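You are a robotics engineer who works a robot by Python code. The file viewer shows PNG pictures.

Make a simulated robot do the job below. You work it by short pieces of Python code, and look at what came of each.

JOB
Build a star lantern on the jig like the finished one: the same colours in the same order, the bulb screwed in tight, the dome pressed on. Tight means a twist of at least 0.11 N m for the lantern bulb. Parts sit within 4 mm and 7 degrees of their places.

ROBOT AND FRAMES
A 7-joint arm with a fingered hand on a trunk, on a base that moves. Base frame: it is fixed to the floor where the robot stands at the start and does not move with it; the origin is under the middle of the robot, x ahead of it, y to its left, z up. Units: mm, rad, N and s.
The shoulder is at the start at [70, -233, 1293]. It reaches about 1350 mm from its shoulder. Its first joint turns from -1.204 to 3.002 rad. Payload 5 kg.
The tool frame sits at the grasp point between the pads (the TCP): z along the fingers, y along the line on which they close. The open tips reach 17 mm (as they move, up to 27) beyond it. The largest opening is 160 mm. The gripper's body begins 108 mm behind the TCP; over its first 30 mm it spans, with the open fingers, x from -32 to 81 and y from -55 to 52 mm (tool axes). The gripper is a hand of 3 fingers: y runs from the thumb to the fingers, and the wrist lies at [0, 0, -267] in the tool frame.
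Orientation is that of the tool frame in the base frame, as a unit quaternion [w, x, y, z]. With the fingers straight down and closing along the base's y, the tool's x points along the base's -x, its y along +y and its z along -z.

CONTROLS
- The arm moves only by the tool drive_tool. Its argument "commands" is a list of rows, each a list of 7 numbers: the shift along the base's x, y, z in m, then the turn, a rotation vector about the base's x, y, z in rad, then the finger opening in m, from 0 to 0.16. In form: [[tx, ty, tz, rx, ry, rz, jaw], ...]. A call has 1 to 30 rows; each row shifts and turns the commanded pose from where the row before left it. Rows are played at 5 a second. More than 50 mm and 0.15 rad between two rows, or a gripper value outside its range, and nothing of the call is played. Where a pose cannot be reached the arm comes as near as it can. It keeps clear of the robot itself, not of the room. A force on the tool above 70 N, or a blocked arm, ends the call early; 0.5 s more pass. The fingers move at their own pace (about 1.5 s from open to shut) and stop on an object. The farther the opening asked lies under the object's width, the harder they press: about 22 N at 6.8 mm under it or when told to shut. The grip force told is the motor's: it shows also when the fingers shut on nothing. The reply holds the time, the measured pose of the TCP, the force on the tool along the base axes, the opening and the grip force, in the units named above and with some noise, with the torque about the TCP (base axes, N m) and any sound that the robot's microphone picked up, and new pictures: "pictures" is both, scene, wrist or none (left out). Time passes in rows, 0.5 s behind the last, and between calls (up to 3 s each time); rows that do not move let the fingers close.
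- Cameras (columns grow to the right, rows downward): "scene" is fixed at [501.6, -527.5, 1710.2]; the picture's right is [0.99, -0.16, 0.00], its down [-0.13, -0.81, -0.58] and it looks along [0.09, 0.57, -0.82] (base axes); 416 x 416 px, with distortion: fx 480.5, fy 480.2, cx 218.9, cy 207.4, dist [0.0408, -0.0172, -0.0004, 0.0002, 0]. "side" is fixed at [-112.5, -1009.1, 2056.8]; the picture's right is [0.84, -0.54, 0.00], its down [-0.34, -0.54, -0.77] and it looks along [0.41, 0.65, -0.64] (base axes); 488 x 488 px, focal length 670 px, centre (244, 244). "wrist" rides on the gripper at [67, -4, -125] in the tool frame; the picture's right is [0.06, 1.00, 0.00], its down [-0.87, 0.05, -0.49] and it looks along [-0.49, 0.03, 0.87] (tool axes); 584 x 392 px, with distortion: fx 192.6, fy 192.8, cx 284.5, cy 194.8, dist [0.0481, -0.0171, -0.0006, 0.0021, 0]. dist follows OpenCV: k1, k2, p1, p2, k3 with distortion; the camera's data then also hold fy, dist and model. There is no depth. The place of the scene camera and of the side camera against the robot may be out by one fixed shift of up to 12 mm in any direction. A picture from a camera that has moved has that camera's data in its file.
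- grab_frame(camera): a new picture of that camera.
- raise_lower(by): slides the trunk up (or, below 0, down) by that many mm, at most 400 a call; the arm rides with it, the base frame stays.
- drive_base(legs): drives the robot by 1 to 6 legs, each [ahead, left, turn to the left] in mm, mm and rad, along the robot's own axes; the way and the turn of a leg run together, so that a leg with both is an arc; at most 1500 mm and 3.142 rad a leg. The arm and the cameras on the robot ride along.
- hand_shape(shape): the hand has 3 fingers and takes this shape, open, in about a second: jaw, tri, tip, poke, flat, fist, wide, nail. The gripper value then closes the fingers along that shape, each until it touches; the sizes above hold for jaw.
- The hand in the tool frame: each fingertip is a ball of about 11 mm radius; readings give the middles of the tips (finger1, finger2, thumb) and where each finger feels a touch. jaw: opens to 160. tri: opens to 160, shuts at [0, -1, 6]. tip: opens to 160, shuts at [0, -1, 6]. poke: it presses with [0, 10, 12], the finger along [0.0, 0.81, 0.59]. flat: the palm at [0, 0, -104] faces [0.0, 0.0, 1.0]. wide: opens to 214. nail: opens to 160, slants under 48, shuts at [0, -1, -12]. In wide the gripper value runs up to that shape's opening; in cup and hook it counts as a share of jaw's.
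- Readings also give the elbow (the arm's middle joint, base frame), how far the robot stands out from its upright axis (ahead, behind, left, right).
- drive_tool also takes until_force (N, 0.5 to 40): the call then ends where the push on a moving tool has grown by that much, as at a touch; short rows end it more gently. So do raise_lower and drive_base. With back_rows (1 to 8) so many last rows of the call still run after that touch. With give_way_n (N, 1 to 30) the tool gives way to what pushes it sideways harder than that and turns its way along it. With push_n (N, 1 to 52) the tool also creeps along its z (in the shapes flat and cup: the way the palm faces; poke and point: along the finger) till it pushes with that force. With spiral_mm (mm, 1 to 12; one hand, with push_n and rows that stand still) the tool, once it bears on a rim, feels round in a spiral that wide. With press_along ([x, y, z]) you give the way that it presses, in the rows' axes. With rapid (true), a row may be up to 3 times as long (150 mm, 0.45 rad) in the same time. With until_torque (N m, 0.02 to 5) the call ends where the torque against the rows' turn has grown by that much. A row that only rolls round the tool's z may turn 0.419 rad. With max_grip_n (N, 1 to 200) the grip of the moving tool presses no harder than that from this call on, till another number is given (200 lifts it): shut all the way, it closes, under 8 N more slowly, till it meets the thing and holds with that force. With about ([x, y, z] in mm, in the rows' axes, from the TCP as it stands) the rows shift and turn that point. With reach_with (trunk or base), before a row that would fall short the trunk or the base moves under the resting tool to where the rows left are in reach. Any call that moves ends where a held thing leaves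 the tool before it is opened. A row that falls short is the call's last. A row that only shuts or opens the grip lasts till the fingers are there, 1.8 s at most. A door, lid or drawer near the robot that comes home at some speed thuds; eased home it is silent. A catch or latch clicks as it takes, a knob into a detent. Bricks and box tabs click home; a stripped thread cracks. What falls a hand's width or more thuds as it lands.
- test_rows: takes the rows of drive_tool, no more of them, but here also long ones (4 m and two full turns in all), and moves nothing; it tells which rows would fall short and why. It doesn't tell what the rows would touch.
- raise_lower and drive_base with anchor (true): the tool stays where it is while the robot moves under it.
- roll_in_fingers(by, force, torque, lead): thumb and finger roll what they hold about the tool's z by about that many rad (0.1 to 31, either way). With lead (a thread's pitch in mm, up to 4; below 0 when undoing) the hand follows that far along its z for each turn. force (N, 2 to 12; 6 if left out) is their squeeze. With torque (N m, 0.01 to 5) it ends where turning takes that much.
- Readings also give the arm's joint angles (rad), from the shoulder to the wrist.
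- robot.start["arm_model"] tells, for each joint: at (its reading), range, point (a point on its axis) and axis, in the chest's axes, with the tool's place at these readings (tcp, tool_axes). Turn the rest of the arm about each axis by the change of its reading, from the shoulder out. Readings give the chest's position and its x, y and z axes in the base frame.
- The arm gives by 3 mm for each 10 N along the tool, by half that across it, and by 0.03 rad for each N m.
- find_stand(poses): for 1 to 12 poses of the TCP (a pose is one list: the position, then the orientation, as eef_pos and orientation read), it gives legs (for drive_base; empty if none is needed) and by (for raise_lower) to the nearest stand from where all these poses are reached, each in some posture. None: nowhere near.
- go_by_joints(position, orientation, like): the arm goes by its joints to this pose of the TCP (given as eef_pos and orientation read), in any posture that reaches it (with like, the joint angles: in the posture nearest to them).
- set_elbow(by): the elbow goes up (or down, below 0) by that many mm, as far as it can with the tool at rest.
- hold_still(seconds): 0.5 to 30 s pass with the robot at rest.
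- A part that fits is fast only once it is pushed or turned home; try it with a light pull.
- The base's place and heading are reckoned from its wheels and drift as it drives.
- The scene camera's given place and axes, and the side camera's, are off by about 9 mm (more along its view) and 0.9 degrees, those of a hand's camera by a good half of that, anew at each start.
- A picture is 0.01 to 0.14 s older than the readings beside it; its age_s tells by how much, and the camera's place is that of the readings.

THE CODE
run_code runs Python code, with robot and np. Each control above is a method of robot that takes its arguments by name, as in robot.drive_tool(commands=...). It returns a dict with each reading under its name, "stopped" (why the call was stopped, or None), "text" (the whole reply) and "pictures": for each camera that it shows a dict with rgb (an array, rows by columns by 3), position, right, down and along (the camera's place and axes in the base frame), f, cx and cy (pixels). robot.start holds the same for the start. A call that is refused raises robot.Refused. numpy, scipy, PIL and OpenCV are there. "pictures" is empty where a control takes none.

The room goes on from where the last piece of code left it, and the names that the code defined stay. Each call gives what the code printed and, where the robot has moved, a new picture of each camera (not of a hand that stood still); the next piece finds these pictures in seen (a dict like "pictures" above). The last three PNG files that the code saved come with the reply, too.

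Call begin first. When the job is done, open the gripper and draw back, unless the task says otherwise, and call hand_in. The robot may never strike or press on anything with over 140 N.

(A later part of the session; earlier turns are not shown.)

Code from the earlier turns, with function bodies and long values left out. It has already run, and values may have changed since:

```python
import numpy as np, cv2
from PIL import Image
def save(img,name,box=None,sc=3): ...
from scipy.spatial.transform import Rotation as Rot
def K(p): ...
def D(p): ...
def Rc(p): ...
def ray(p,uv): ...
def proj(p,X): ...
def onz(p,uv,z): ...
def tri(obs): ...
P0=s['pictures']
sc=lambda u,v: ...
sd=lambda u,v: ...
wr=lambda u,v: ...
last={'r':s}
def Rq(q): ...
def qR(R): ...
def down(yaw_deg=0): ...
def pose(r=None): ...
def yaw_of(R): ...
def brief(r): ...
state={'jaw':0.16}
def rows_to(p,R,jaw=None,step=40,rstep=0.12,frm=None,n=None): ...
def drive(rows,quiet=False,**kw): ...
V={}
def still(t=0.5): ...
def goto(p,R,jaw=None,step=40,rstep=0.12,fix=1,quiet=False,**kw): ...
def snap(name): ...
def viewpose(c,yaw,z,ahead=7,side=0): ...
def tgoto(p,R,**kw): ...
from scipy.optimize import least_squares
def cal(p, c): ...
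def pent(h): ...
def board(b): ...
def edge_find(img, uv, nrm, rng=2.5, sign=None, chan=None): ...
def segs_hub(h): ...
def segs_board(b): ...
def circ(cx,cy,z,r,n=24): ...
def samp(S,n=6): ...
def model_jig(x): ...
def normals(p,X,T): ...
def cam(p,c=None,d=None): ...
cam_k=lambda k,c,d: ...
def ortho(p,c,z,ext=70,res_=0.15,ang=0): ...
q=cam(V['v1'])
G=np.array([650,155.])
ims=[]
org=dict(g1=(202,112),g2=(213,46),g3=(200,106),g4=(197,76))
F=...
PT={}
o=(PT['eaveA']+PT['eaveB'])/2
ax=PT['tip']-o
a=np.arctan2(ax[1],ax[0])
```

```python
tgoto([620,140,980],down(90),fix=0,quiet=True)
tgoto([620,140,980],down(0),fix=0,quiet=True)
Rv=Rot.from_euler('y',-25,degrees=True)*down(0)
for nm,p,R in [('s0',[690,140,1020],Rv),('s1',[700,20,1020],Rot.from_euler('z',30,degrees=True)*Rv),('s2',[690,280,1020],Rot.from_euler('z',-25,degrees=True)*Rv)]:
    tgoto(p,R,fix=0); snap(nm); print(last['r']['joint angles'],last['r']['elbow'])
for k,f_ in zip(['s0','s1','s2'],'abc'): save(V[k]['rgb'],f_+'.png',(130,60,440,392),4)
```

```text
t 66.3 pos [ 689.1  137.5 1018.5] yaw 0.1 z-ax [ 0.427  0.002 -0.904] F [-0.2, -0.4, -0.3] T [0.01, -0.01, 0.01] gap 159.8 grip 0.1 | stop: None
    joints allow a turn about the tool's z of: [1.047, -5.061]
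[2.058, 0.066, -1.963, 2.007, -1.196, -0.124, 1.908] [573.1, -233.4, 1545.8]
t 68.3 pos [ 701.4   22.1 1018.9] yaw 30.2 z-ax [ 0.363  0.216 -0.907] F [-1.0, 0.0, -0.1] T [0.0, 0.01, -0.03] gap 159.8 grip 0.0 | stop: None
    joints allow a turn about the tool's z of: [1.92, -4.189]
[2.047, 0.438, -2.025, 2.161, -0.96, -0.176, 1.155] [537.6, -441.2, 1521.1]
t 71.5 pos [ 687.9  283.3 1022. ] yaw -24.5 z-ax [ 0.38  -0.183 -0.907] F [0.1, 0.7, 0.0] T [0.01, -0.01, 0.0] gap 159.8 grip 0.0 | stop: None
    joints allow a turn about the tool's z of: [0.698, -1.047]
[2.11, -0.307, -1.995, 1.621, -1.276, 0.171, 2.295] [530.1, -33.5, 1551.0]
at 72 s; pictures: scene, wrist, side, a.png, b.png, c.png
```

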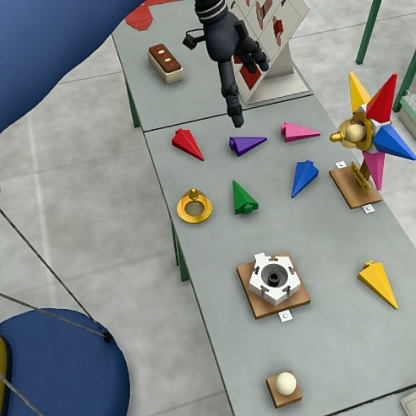

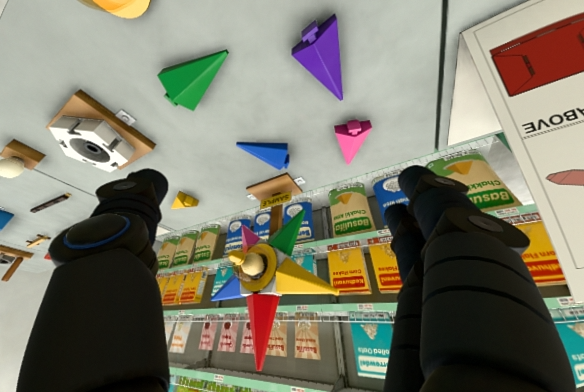

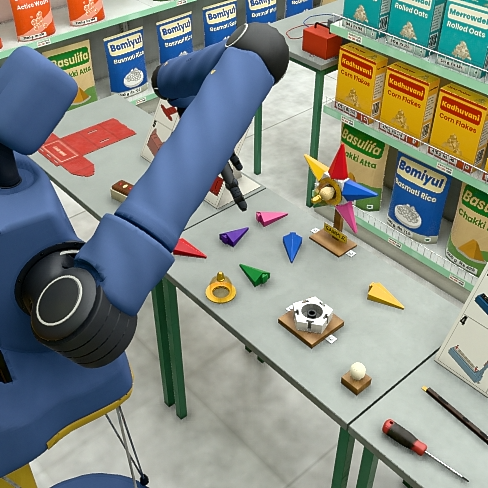

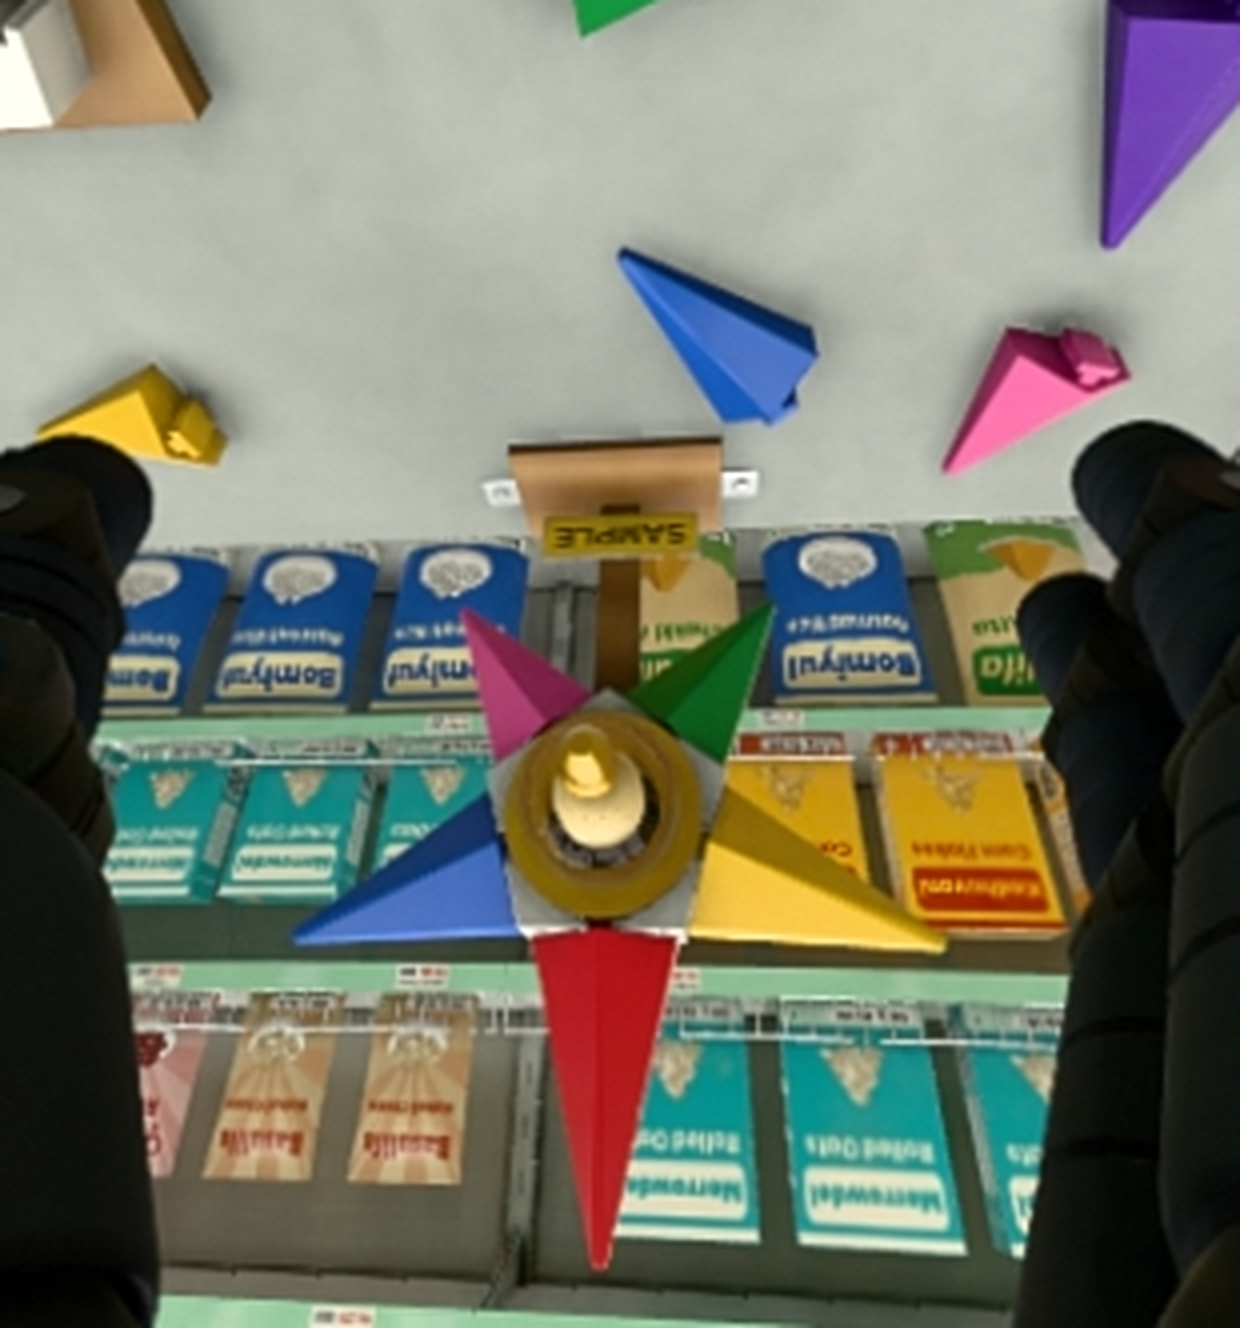

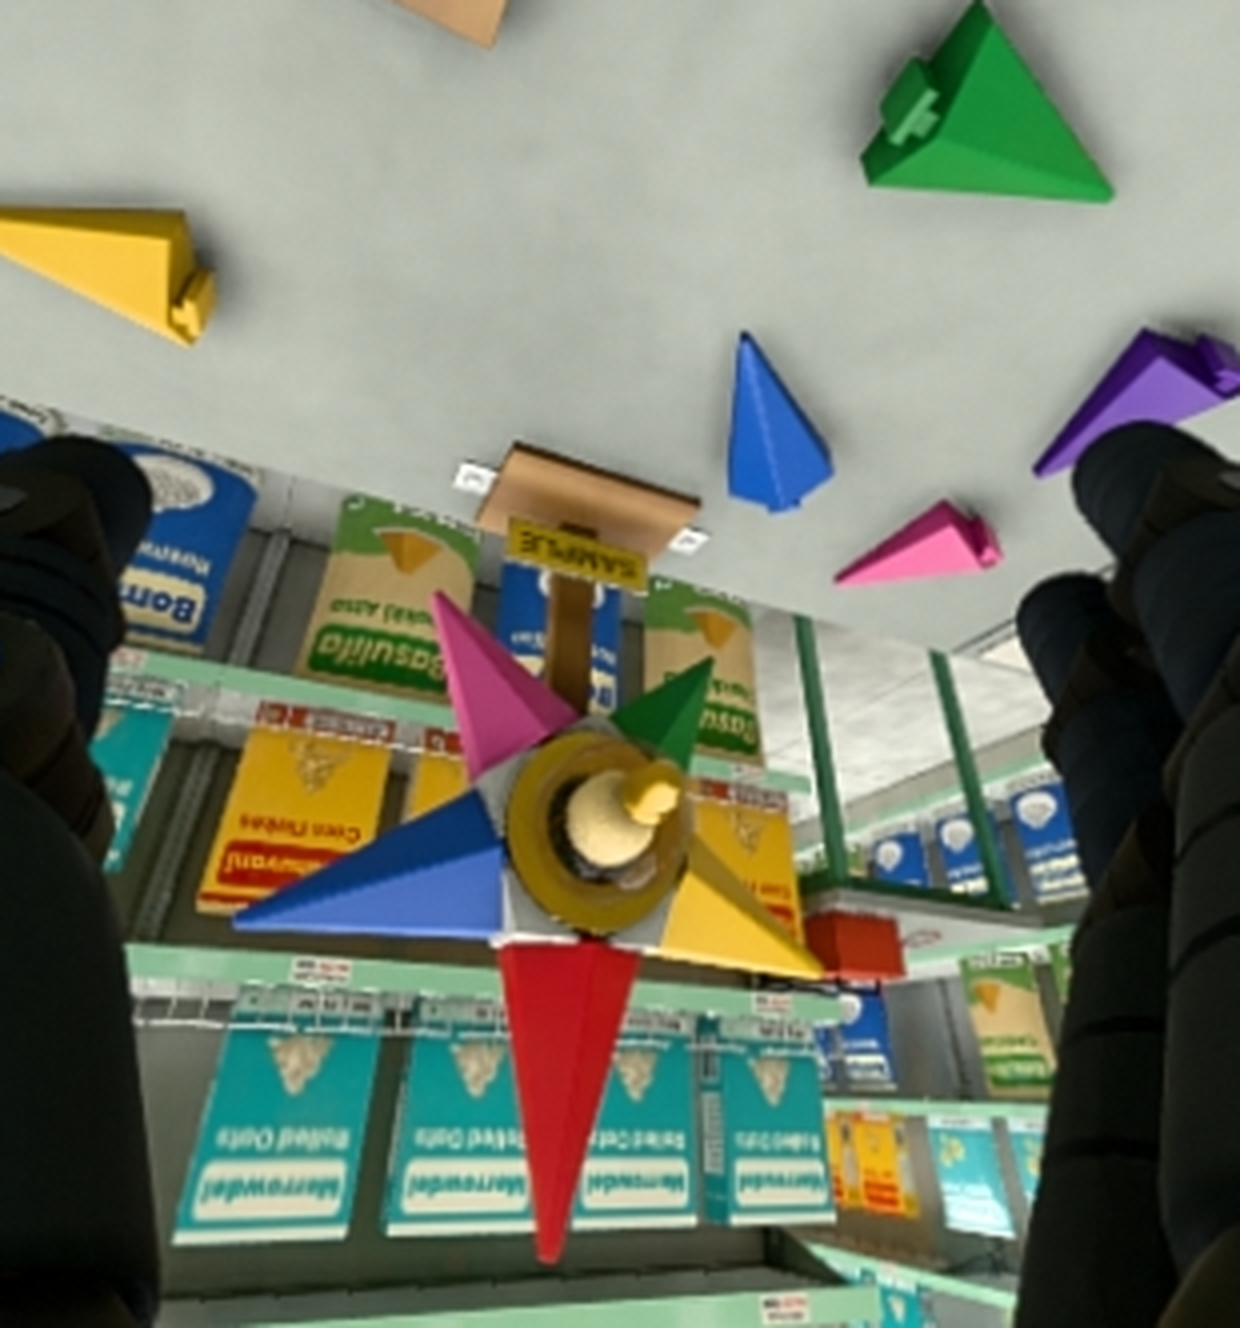

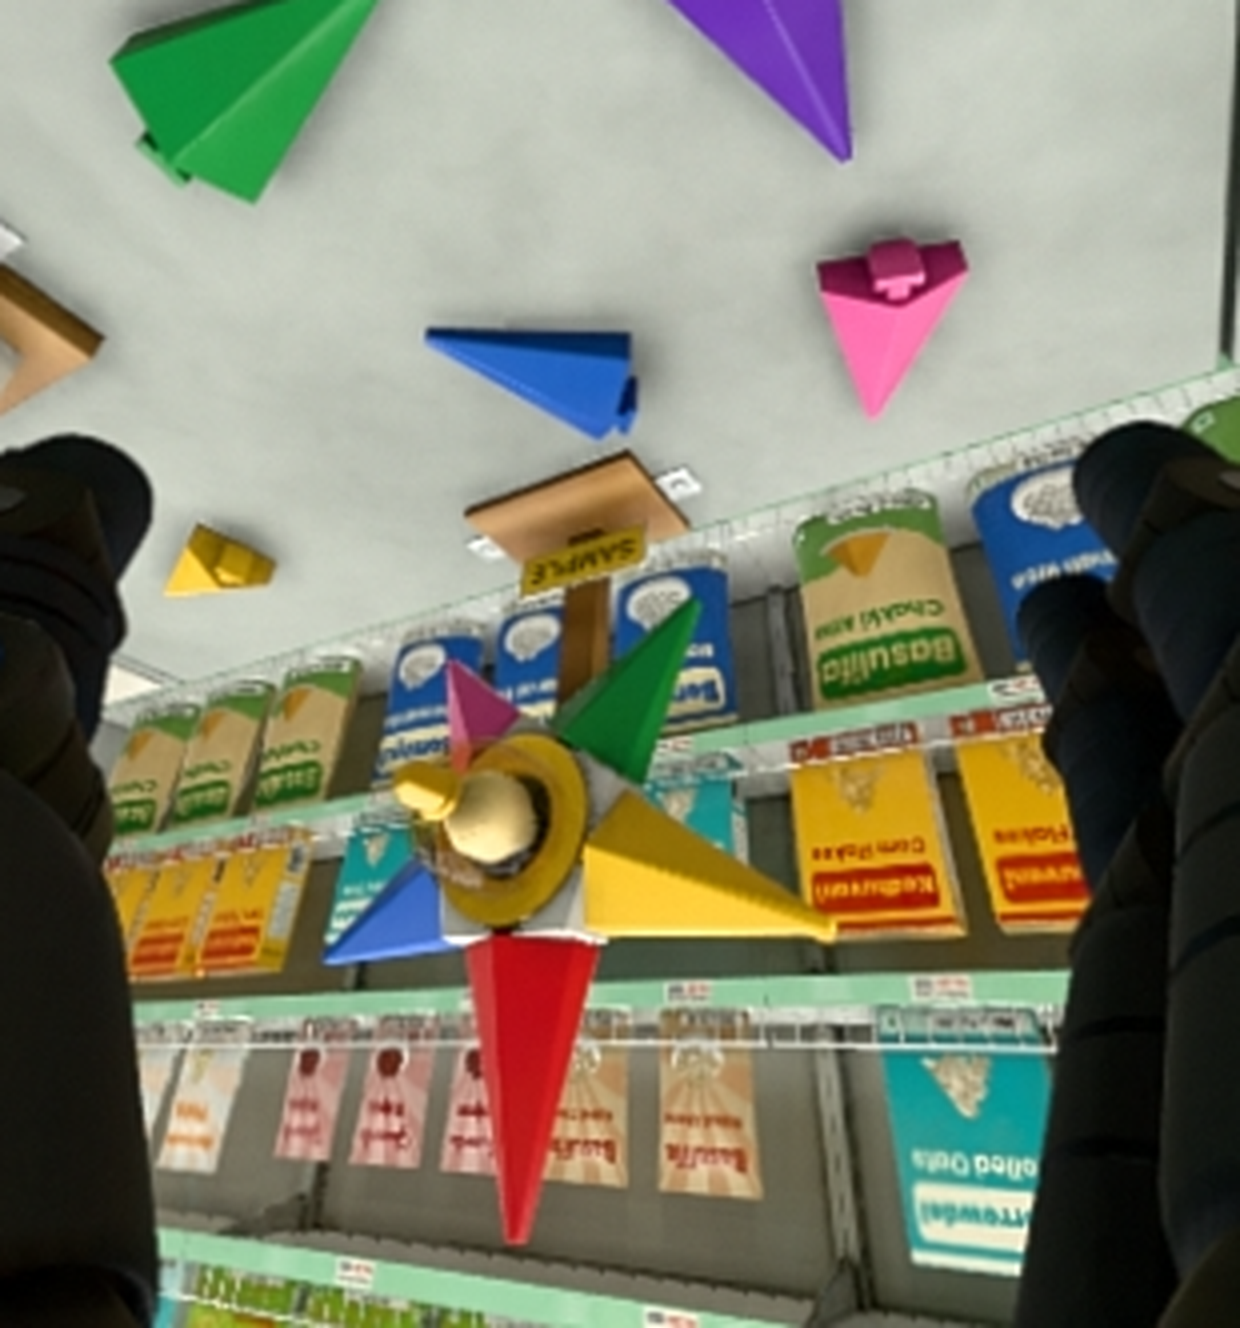

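```python
F={'knob':((585,755),(665,785),(398,779)),'red':((600,1268),(549,1260),(516,1243)),'blue':((295,939),(235,921),(326,960)),'yel':((946,946),(826,975),(835,934)),
'green':((773,603),(712,657),(699,599)),'pink':((465,609),(438,592),(451,660)),'baseL':((511,450),(516,446),(466,515)),'baseR':((722,443),(700,503),(630,455)),
'signL':((545,558),(508,557),(524,595)),'signR':((696,549),(647,590),(646,560)),
'btip':((623,252),(745,334),(428,334)),'ptip':((947,470),(837,581),(874,418))}
SM={}
for n_,d in F.items():
    SM[n_],e=tri([(cam(V[k]),np.array([130,60])+np.array(uv)/4-.375) for k,uv in zip(['s0','s1','s2'],d)]); print(n_,SM[n_],e)
# card at the left
print([onz(cam(V['s2']),uv,803) for uv in [(462,33),(449,147)]])
print('card', tri([(P0['scene'],(245,103)),(P0['side'],(217,207))]))
```

```text
knob [837.301 135.602 999.449] [1.7, 1.6, 2.2]
red [ 935.58   151.572 1136.514] [0.7, 0.4, 0.5]
blue [ 954.262   21.269 1040.636] [0.8, 0.9, 0.9]
yel [ 912.949  282.794 1041.937] [1.4, 1.1, 1.6]
green [924.265 233.768 882.64 ] [0.9, 0.9, 1.0]
pink [945.737  71.027 883.372] [0.9, 1.3, 0.9]
baseL [909.836  88.578 800.564] [1.2, 0.5, 0.7]
baseR [893.181 205.456 799.757] [0.1, 0.5, 0.4]
signL [955.283 110.936 840.088] [1.2, 1.3, 1.7]
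signR [940.061 197.993 839.927] [1.8, 1.0, 1.0]
btip [780.481 143.069 799.627] [0.8, 0.3, 0.6]
ptip [907.424 336.905 799.55 ] [1.3, 0.6, 1.9]
[array([733.841, 481.85 , 803.   ]), array([923.832, 512.122, 803.   ])]
card (array([737.765, 484.073, 772.069]), [5.7, 5.7])
at 72 s; pictures: none, as the robot has not moved
```

```python
tgoto([600,200,1000],down(0),fix=0,quiet=True)
tgoto([600,30,930],down(0),fix=0,quiet=True)
def jaw(g,n=1,quiet=True,**kw):
    return drive([[0,0,0,0,0,0,g/1000]]*n,quiet=quiet,**kw)
ims=[]
for sh in ['jaw','tri','tip']:
    r=robot.hand_shape(shape=sh); print(sh,r['fingertips'])
    for g in [110,80,60,45,30,15]:
        r=jaw(g); r=still(); print('  ',g,r['finger_gap'],np.round(r['fingertips'],1).tolist(),r['eef_pos'])
        if g==45: ims.append(snap('sh_'+sh)['rgb'])
Image.fromarray(np.vstack(ims)).save('a.png')
```

```text
jaw [[15.1, 89.6, 5.9], [-15.1, 89.8, 5.9], [0.1, -92.1, 4.8]]
   110 109.8 [[14.5, 65.0, 7.0], [-15.1, 65.3, 7.4], [-0.4, -67.5, 4.9]] [598.6, 30.0, 930.1]
   80 79.2 [[15.1, 50.0, 5.4], [-15.6, 50.4, 6.1], [0.4, -51.6, 5.4]] [598.6, 30.0, 930.1]
   60 59.9 [[14.5, 39.3, 6.0], [-16.1, 40.1, 5.7], [-0.6, -41.4, 3.4]] [598.6, 30.0, 930.1]
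   45 45.9 [[14.6, 32.7, 5.9], [-14.7, 32.9, 5.9], [-0.3, -34.1, 4.6]] [598.6, 30.0, 930.1]
   30 30.1 [[15.2, 25.9, 7.2], [-14.8, 26.0, 6.9], [0.4, -26.4, 5.3]] [598.6, 30.0, 930.1]
   15 14.5 [[15.2, 18.3, 5.8], [-15.2, 18.0, 5.6], [-0.3, -19.6, 4.9]] [598.6, 30.0, 930.1]
tri [[14.2, 87.2, 8.9], [-15.4, 87.0, 7.8], [0.2, -90.5, 4.2]]
   110 106.4 [[15.0, 65.5, 6.1], [-15.1, 64.4, 6.1], [0.2, -66.4, 4.5]] [598.6, 30.0, 930.1]
   80 80.5 [[15.1, 51.1, 6.4], [-14.3, 51.4, 6.1], [-0.3, -52.0, 4.7]] [598.6, 30.0, 930.1]
   60 59.8 [[15.7, 40.1, 6.0], [-15.4, 39.5, 5.6], [0.1, -41.9, 5.0]] [598.6, 30.0, 930.1]
   45 43.8 [[15.1, 32.4, 6.6], [-15.2, 33.9, 6.4], [0.0, -33.4, 4.9]] [598.6, 30.0, 930.1]
   30 28.9 [[15.0, 25.2, 5.5], [-15.3, 24.3, 6.4], [0.5, -27.0, 4.8]] [598.6, 30.0, 930.1]
   15 15.0 [[15.1, 18.4, 6.3], [-15.1, 18.5, 5.9], [0.0, -18.9, 5.0]] [598.6, 30.0, 930.1]
tip [[14.7, 87.3, 7.1], [-14.7, 86.5, 6.9], [-0.6, -89.1, 5.5]]
   110 110.1 [[14.3, 65.5, 7.6], [-15.2, 65.8, 6.6], [-0.3, -67.1, 5.2]] [598.6, 30.0, 930.1]
   80 79.3 [[15.0, 49.9, 6.0], [-14.8, 50.1, 6.1], [0.4, -52.0, 4.4]] [598.6, 30.0, 930.1]
   60 59.8 [[15.3, 41.1, 6.1], [-15.2, 41.3, 5.8], [-0.1, -41.5, 5.0]] [598.6, 30.0, 930.1]
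   45 46.6 [[14.9, 32.2, 5.7], [-14.8, 32.8, 5.7], [0.0, -34.1, 5.0]] [598.6, 30.0, 930.1]
   30 30.0 [[15.7, 24.5, 5.9], [-15.4, 25.0, 6.5], [-0.5, -26.7, 4.6]] [598.6, 30.0, 930.1]
   15 14.0 [[14.3, 17.8, 6.0], [-14.8, 18.0, 6.0], [0.4, -20.0, 5.4]] [598.6, 30.0, 930.1]
at 114 s; pictures: scene, wrist, side, a.png
```

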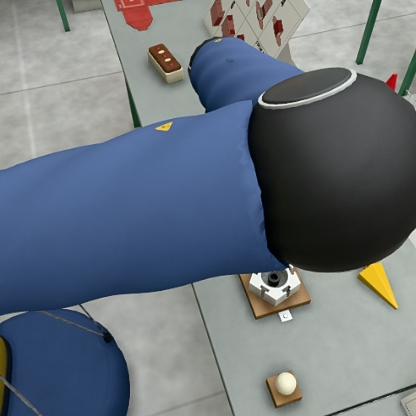

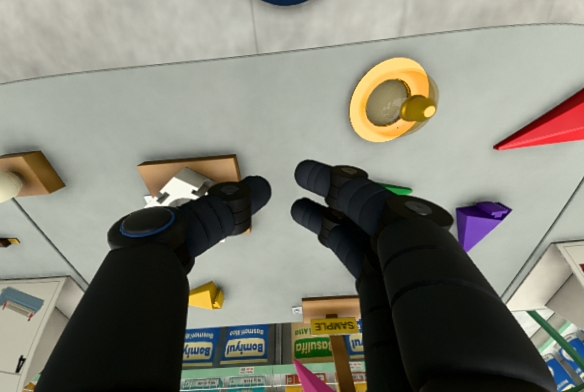

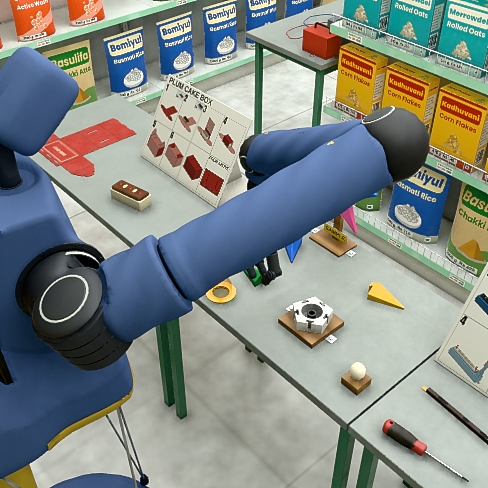

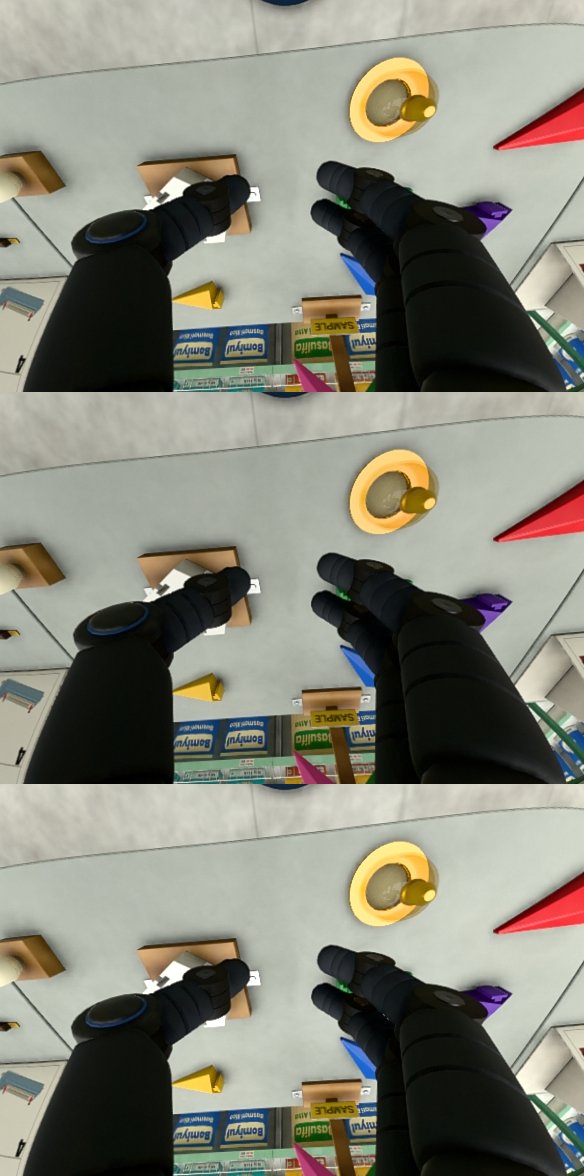

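```python
r=robot.hand_shape(shape='jaw'); state['jaw']=0.16; jaw(45)
def overlay(p,polys,box,sc=6,name='a.png',col=(255,255,0)):
    im=cv2.resize(p['rgb'][box[1]:box[3],box[0]:box[2]],None,fx=sc,fy=sc,interpolation=cv2.INTER_CUBIC).copy()
    for P in polys:
        u=(proj(p,P)-[box[0],box[1]]+.5)*sc-.5
        cv2.polylines(im,[np.round(u*16).astype(np.int32)],False,col,1,cv2.LINE_AA,4)
    if name: Image.fromarray(im).save(name)
    return im
def sph(p,c,r):
    d=c-p['position']; L=np.linalg.norm(d); d/=L; a=np.cross(d,[0.3,0.5,0.1]); a/=np.linalg.norm(a); b=np.cross(d,a); t=np.linspace(0,2*np.pi,50)
    return c-d*r*r/L+r*np.sqrt(1-r*r/L/L)*(np.outer(np.cos(t),a)+np.outer(np.sin(t),b))
p=cam(V['sh_jaw'])
overlay(p,[sph(p,p['tp']+p['tR'].apply(t),11) for t in ([15,33,6],[-15,33,6],[0,-34,5])],(200,140,380,250),8)
goto([600,30,835],down(0))
r=drive([[0,0,-0.003,0,0,0,0.045]]*10,until_force=2.5); print(r['text'])
r=still(); brief(r)
drive([[0,0,0.02,0,0,0,0.045]]*3)
```

```text
t 119.2 pos [599.4  31.6 834.4] yaw -0.1 z-ax [ 0.002 -0.002 -1.   ] F [-0.3, 0.4, -0.5] T [0.01, 0.0, 0.03] gap 45.2 grip 0.0 | stop: None
    joints allow a turn about the tool's z of: [1.222, -4.887]
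t 121.2 pos [598.6  34.1 818.1] yaw -0.1 z-ax [ 0.002 -0.002 -1.   ] F [-0.1, -0.2, 0.7] T [0.0, 0.02, 0.01] gap 45.0 grip 0.0 | stop: stopped in row 7: the force on the tool changed by as much as was asked; the commanded pose now lies on the row's line, as far along as the tool got
    touch: [[17.3, 30.9, 18.1], -, [3.1, -38.7, 18.7]]
    joints allow a turn about the tool's z of: [1.396, -4.887]
    stopped in row 7: the force on the tool changed by as much as was asked; the commanded pose now lies on the row's line, as far along as the tool got
t: 121.2
eef_pos: [598.6, 34.1, 818.1]
orientation: [0.001, 0.001, 1.0, -0.001]
force: [-0.1, -0.2, 0.7]
torque: [0.0, 0.02, 0.01]
finger_gap: 45.0
grip_force: 0.0
shape: jaw
fingertips: [[14.7, 31.9, 5.7], [-15.5, 31.7, 5.8], [-0.4, -35.0, 4.9]]
touch: [[17.3, 30.9, 18.1], -, [3.1, -38.7, 18.7]]
joint angles: [1.841, 0.201, -2.173, 2.025, -0.972, 0.01, 1.747]
elbow: [608.8, -315.3, 1421.0]
joints allow a turn about the tool's z of: [1.396, -4.887]
trunk travel left (down, up): [-684.0, 256.0]
robot x, y, heading: [1.9, 2.3, -0.002]
stands out: [692.0, 280.0, 280.0, 409.0]
chest position: [5.8, -4.0, 1293.7]
chest axes: [[1.0, 0.0, -0.0047], [0.0, 1.0, 0.0021], [0.0047, -0.0021, 1.0]]
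stopped in row 7: the force on the tool changed by as much as was asked; the commanded pose now lies on the row's line, as far along as the tool got
t 121.7 pos [598.6  34.1 818.4] yaw -0.1 z-ax [ 0.002 -0.    -1.   ] F [-0.2, -0.8, 1.8] T [0.08, 0.03, 0.02] gap 44.6 grip 0.0 | stop: None
    mean force: [-0.35, -0.47, 1.47]
    touch: [[16.1, 31.4, 19.3], -, -]
t 122.8 pos [600.7  34.8 877.9] yaw -0.1 z-ax [ 0.004 -0.002 -1.   ] F [-0.4, 0.7, 0.8] T [-0.03, -0.03, 0.01] gap 45.2 grip 0.1 | stop: None
    joints allow a turn about the tool's z of: [1.222, -4.887]
at 123 s; pictures: scene, wrist, side, a.png
```

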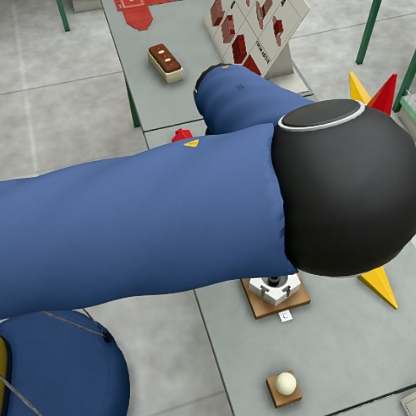

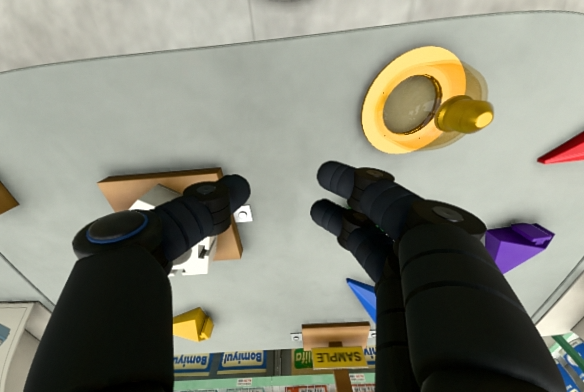

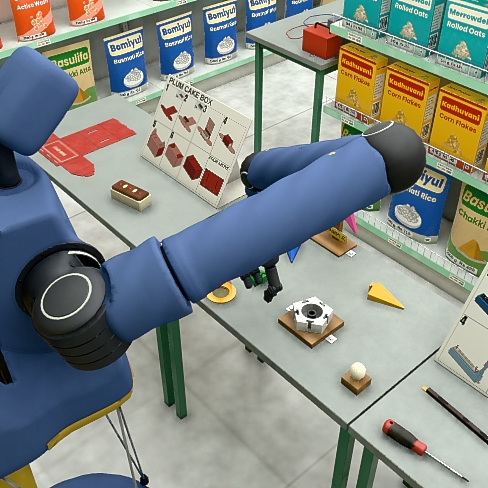

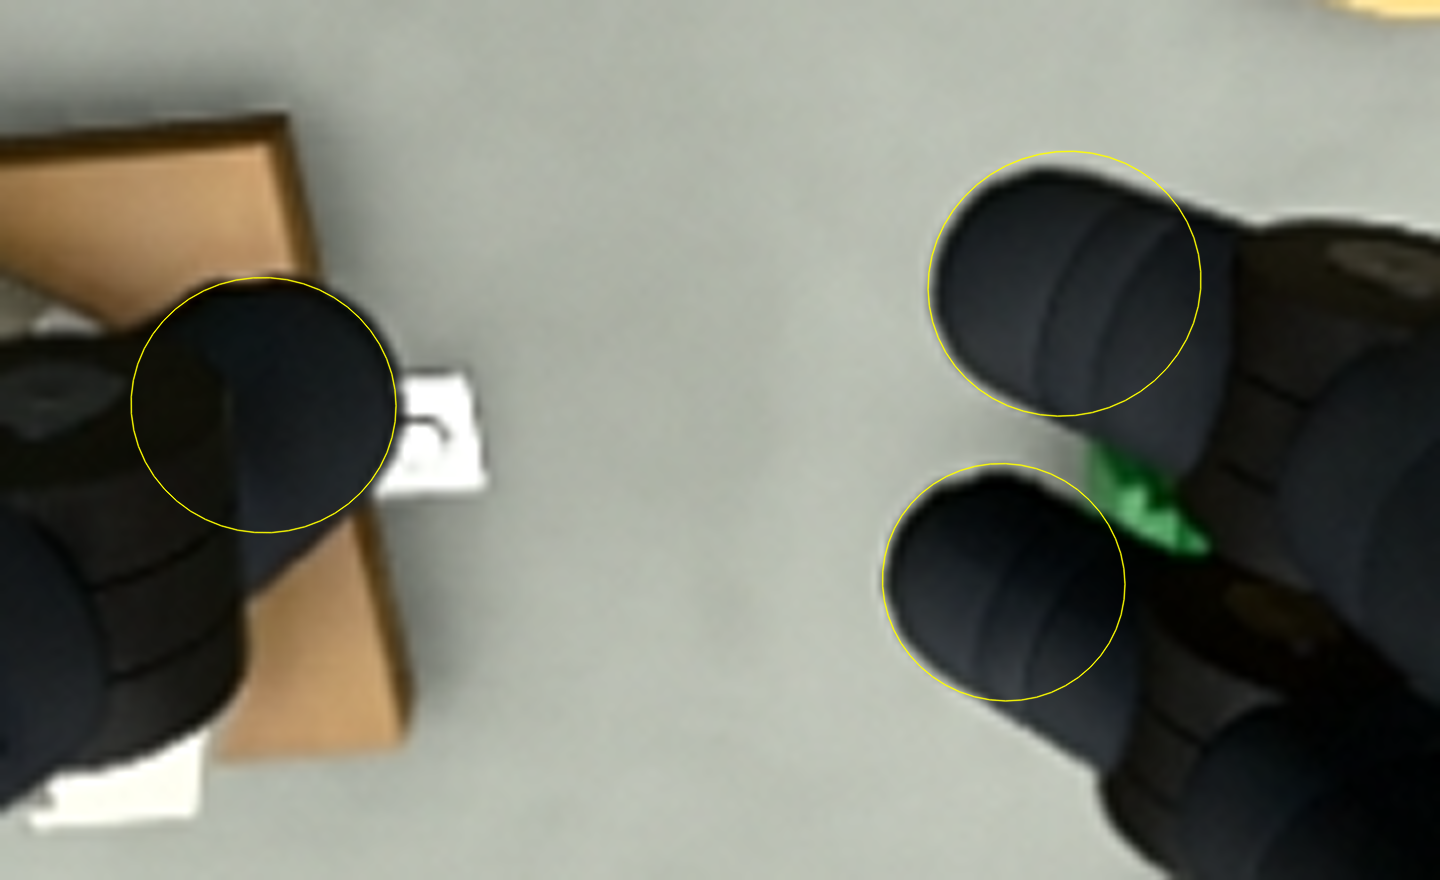

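```python
from scipy.spatial import ConvexHull
# shape: W,He,Hr,L,wt,ht,htr,kb,kf,kw,kt,nw
SH=np.array([28.2,18.8,35.5,94,1.5,2.5,4.5,9.8,5.5,8.8,29.5,3.9])
def pieces(sh):
    W,He,Hr,L,wt,ht,htr,kb,kf,kw,kt,nw=sh
    body=np.array([[0,-W,0],[0,-W,He],[0,0,Hr],[0,W,He],[0,W,0],[L,-wt,0],[L,-wt,ht],[L,0,htr],[L,wt,ht],[L,wt,0]])
    eb=[(0,1),(1,2),(2,3),(3,4),(4,0),(0,5),(1,6),(2,7),(3,8),(4,9),(5,9),(6,8)]
    bx=lambda a,b,w,z0,z1: np.array([[x_,y_,z_] for x_ in (a,b) for y_ in (-w,w) for z_ in (z0,z1)])
    ex=[(0,1),(2,3),(4,5),(6,7),(1,3),(5,7),(1,5),(3,7)]
    return [(body,eb),(bx(-kb,-kf,kw,8,kt),ex),(bx(-kf,0,nw,8,kt),[(1,5),(3,7)])]
def pt_samples(sh):
    X=[];T=[]
    ref=pieces(SH_REF)
    for (Vv,E),(V0,_) in zip(pieces(sh),ref):
        for i,j in E:
            Ln=np.linalg.norm(V0[i]-V0[j]); n=max(1,int(Ln/3.5)); t=(np.arange(n)+.5)/n
            if Ln>10: t=0.06+0.88*t
            X.append(Vv[i]+np.outer(t,Vv[j]-Vv[i])); T.append(np.tile((Vv[j]-Vv[i])/np.linalg.norm(Vv[j]-Vv[i]),(n,1)))
    return np.vstack(X),np.vstack(T)
SH_REF=SH.copy()
def visible(sh,X,o):
    vis=np.ones(len(X),bool); d=o-X; d/=np.linalg.norm(d,axis=1)[:,None]
    for Vv,E in pieces(sh):
        eq=ConvexHull(Vv,qhull_options='QJ').equations
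        a=X@eq[:,:3].T+eq[:,3]+0.15; b=d@eq[:,:3].T
        with np.errstate(divide='ignore',invalid='ignore'):
            t=-a/b
        lo=np.where(b<0,t,-1e9).max(1); hi=np.where(b>0,t,1e9).min(1)
        vis&=~(hi>np.maximum(lo,0))
    return vis
def T_apply(x,X): return Rot.from_rotvec(x[3:6]).apply(X)+x[:3]
def pt_meas(p,x,sh,rng,thr=12):
    X,T=pt_samples(sh); R=Rot.from_rotvec(x[3:6])
    ok=visible(sh,X,R.inv().apply(p['position']-x[:3]))
    u,n=normals(p,T_apply(x,X),R.apply(T)); H,W=p['rgb'].shape[:2]
    ok&=(u[:,0]>4)&(u[:,0]<W-5)&(u[:,1]>4)&(u[:,1]<H-5)
    off,st=edge_find(p['rgb'],u,n,rng=rng); m=u+n*off[:,None]
    dark=cv2.dilate((p['rgb'].max(2)<48).astype(np.uint8),np.ones((5,5),np.uint8))
    mi=np.clip(np.round(m).astype(int),0,[W-1,H-1]); ok&=dark[mi[:,1],mi[:,0]]==0
    ok&=(st>thr)&(abs(off)<rng-0.1)
    return m,n,ok
def pt_polys(x,sh=None):
    return [T_apply(x,Vv[[i,j]]) for Vv,E in pieces(SH if sh is None else sh) for i,j in E]
ks=['g0','g1','g2','g3','g4']
x=np.r_[664.4,118.9,802,np.radians(98.76),SH,np.zeros(6*len(ks))]
px=lambda x: np.r_[x[:3],0,0,x[3]]
for it in range(5):
    M=[pt_meas(cam(V[k],None,x[16+6*j:22+6*j]),px(x),x[4:16],2.5 if it<2 else 1.5) for j,k in enumerate(ks)]
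    def res(x):
        X=T_apply(px(x),pt_samples(x[4:16])[0]); d=x[16:].reshape(-1,6)
        out=[(((proj(cam(V[k],None,d[j]),X)-m)*n).sum(1))[ok]/0.4 for j,(k,(m,n,ok)) in enumerate(zip(ks,M))]
        return np.concatenate(out+[(x[4:16]-SH_REF)/2,(d[:,:3]/0.5).ravel(),(d[:,3:]/0.003).ravel()])
    f=least_squares(res,x,x_scale='jac',loss='soft_l1'); x=f.x
print(x[:3],np.degrees(x[3]),x[4:16],np.median(abs(f.fun))*.4); print(x[16:].reshape(-1,6)*[1,1,1,57.3,57.3,57.3])
ims=[]
for j,k in enumerate(ks[1:]):
    o=org[k]; ims.append(overlay(cam(V[k],None,x[22+6*j:28+6*j]),pt_polys(px(x),x[4:16]),(o[0],o[1],o[0]+150,o[1]+150),5,None))
Image.fromarray(np.vstack([np.hstack(ims[:2]),np.hstack(ims[2:])])).save('a.png')
SHfit=x[4:16].copy(); PP={'green':px(x)}
```

```text
[662.592 118.862 798.658] 99.17786222939787 [28.887 19.391 37.444 94.192  3.461  1.327  4.542  9.865  5.962  8.973 31.156  3.943] 0.1717960180539723
[[ 0.118  0.139  0.998 -0.035  0.546  0.069]
 [ 0.514 -0.465  0.173 -0.031  0.43   0.104]
 [ 0.149 -0.622 -0.01  -0.     0.792 -0.249]
 [-0.604  0.301 -0.228 -0.399  0.131  0.464]
 [-0.26   0.46  -0.635  0.084  0.326 -0.193]]
at 123 s; pictures: a.png
```

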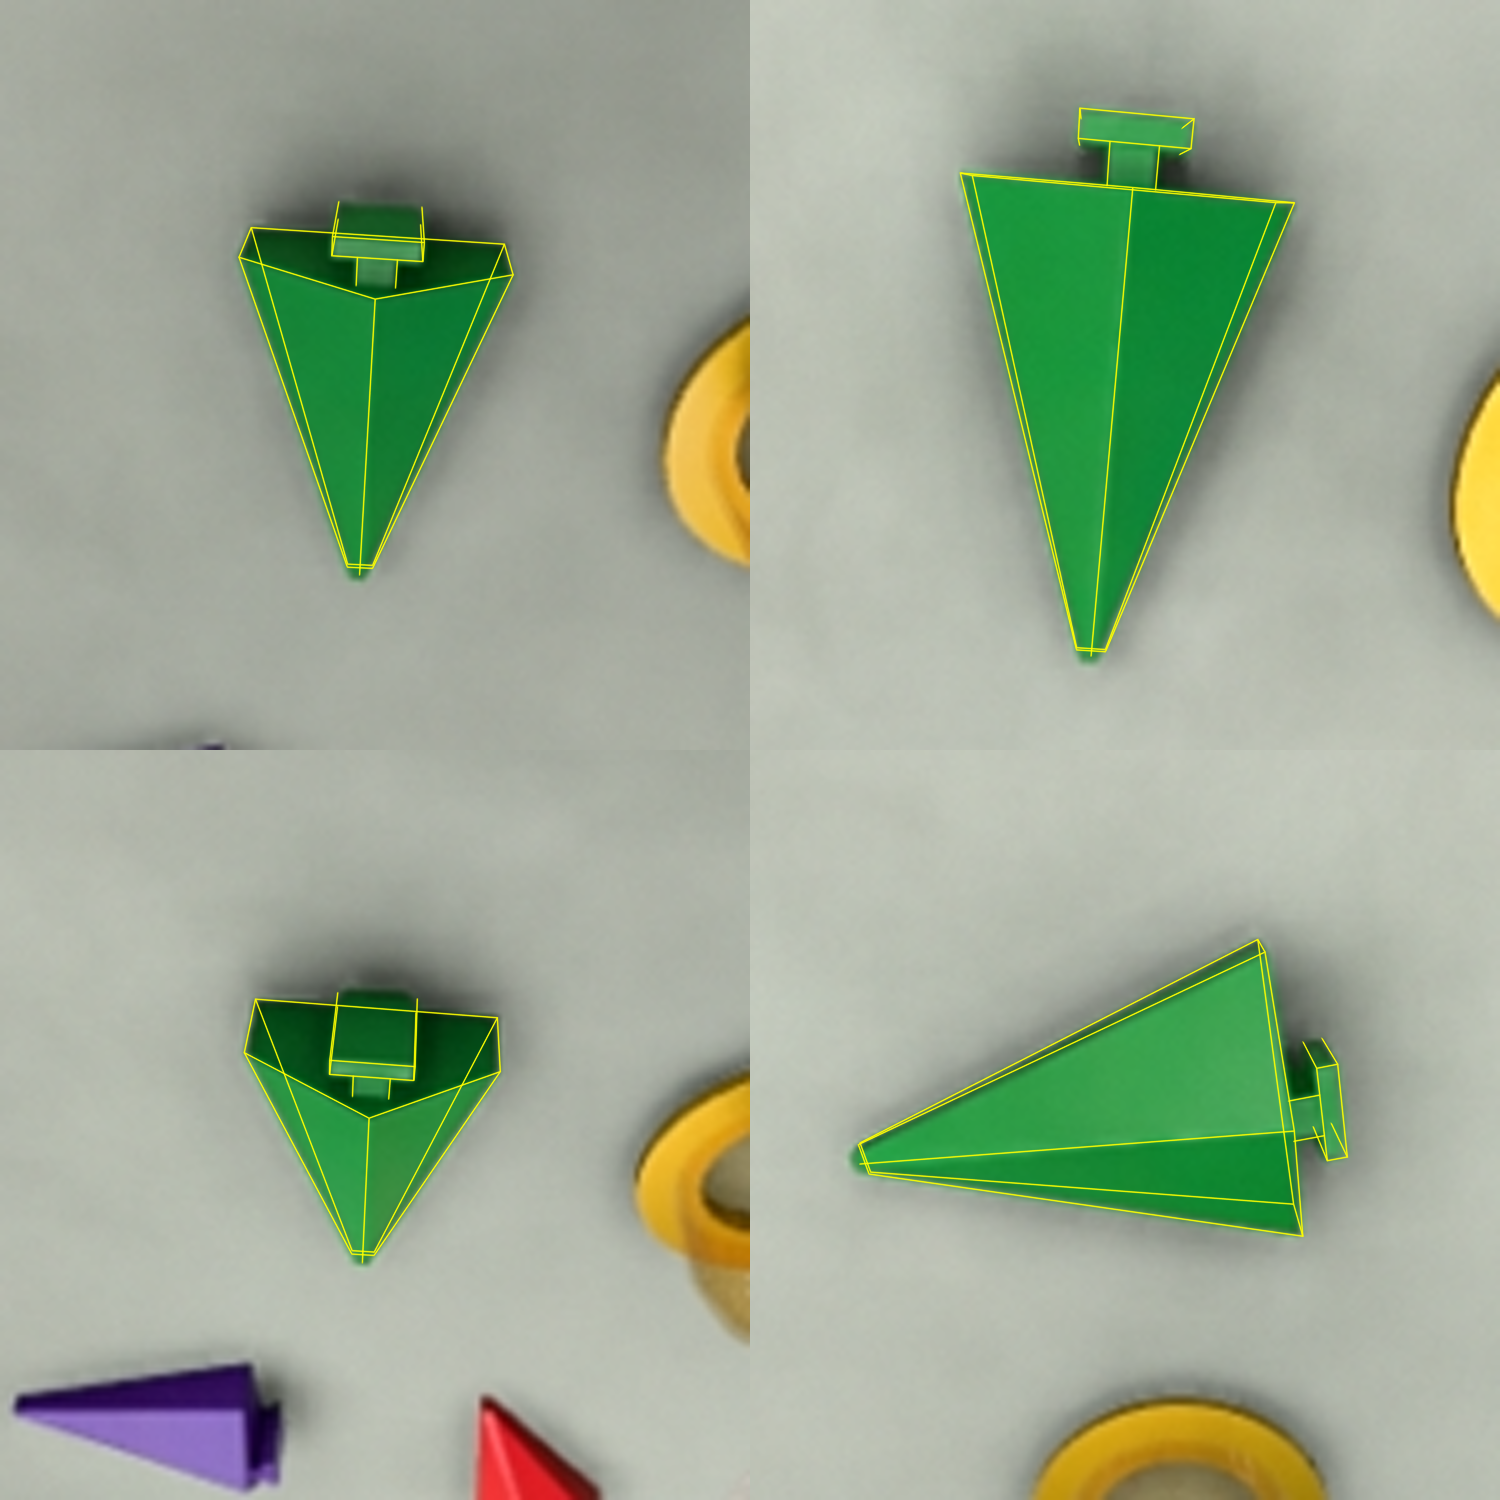

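```python
SH_REF=np.array([28.3,18.8,35.5,95,2.2,4,6,9.8,5.5,8.8,29.5,3.9])
x=np.r_[664.2,118.9,801.5,np.radians(98.9),SH_REF,np.zeros(6*len(ks))]
for it in range(5):
    M=[pt_meas(cam(V[k],None,x[16+6*j:22+6*j]),px(x),x[4:16],2.0 if it<2 else 1.5,thr=10) for j,k in enumerate(ks)]
    def res(x):
        X=T_apply(px(x),pt_samples(x[4:16])[0]); d=x[16:].reshape(-1,6)
        out=[(((proj(cam(V[k],None,d[j]),X)-m)*n).sum(1))[ok]/0.8 for j,(k,(m,n,ok)) in enumerate(zip(ks,M))]
        return np.concatenate(out+[(x[4:16]-SH_REF)/2,[(x[2]-801.5)/0.3],(d[:,:3]/0.5).ravel(),(d[:,3:]/0.002).ravel()])
    f=least_squares(res,x,x_scale='jac',loss='cauchy',f_scale=0.7); x=f.x
print(x[:3],np.degrees(x[3]),x[4:16],np.median(abs(f.fun))*.8); print(x[16:].reshape(-1,6)*[1,1,1,57.3,57.3,57.3])
ims=[]
for j,k in enumerate(ks[1:]):
    o=org[k]; im=overlay(cam(V[k],None,x[22+6*j:28+6*j]),pt_polys(px(x),x[4:16]),(o[0],o[1],o[0]+150,o[1]+150),5,None)
    m,n,ok=M[j+1]
    for u in m[ok]: cv2.circle(im,tuple(np.round((u-o+.5)*5-.5).astype(int).tolist()),2,(255,0,0),-1)
    ims.append(im)
Image.fromarray(np.vstack([np.hstack(ims[:2]),np.hstack(ims[2:])])).save('a.png')
SHfit=x[4:16].copy(); PP={'green':px(x)}
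```

```text
[663.689 118.58  801.47 ] 99.1567572874078 [28.513 19.234 36.761 94.839  2.56   2.568  5.572  9.759  5.86   8.844 30.585  3.865] 0.1663021751718654
[[ 0.057 -0.173  0.15  -0.119  0.008 -0.005]
 [ 0.033 -0.039  0.252  0.021  0.049  0.035]
 [ 0.087 -0.917 -0.015 -0.006  0.464 -0.062]
 [-0.126  0.141 -0.089 -0.019  0.032  0.401]
 [-0.061  0.296 -0.13   0.027  0.257 -0.006]]
at 123 s; pictures: a.png
```

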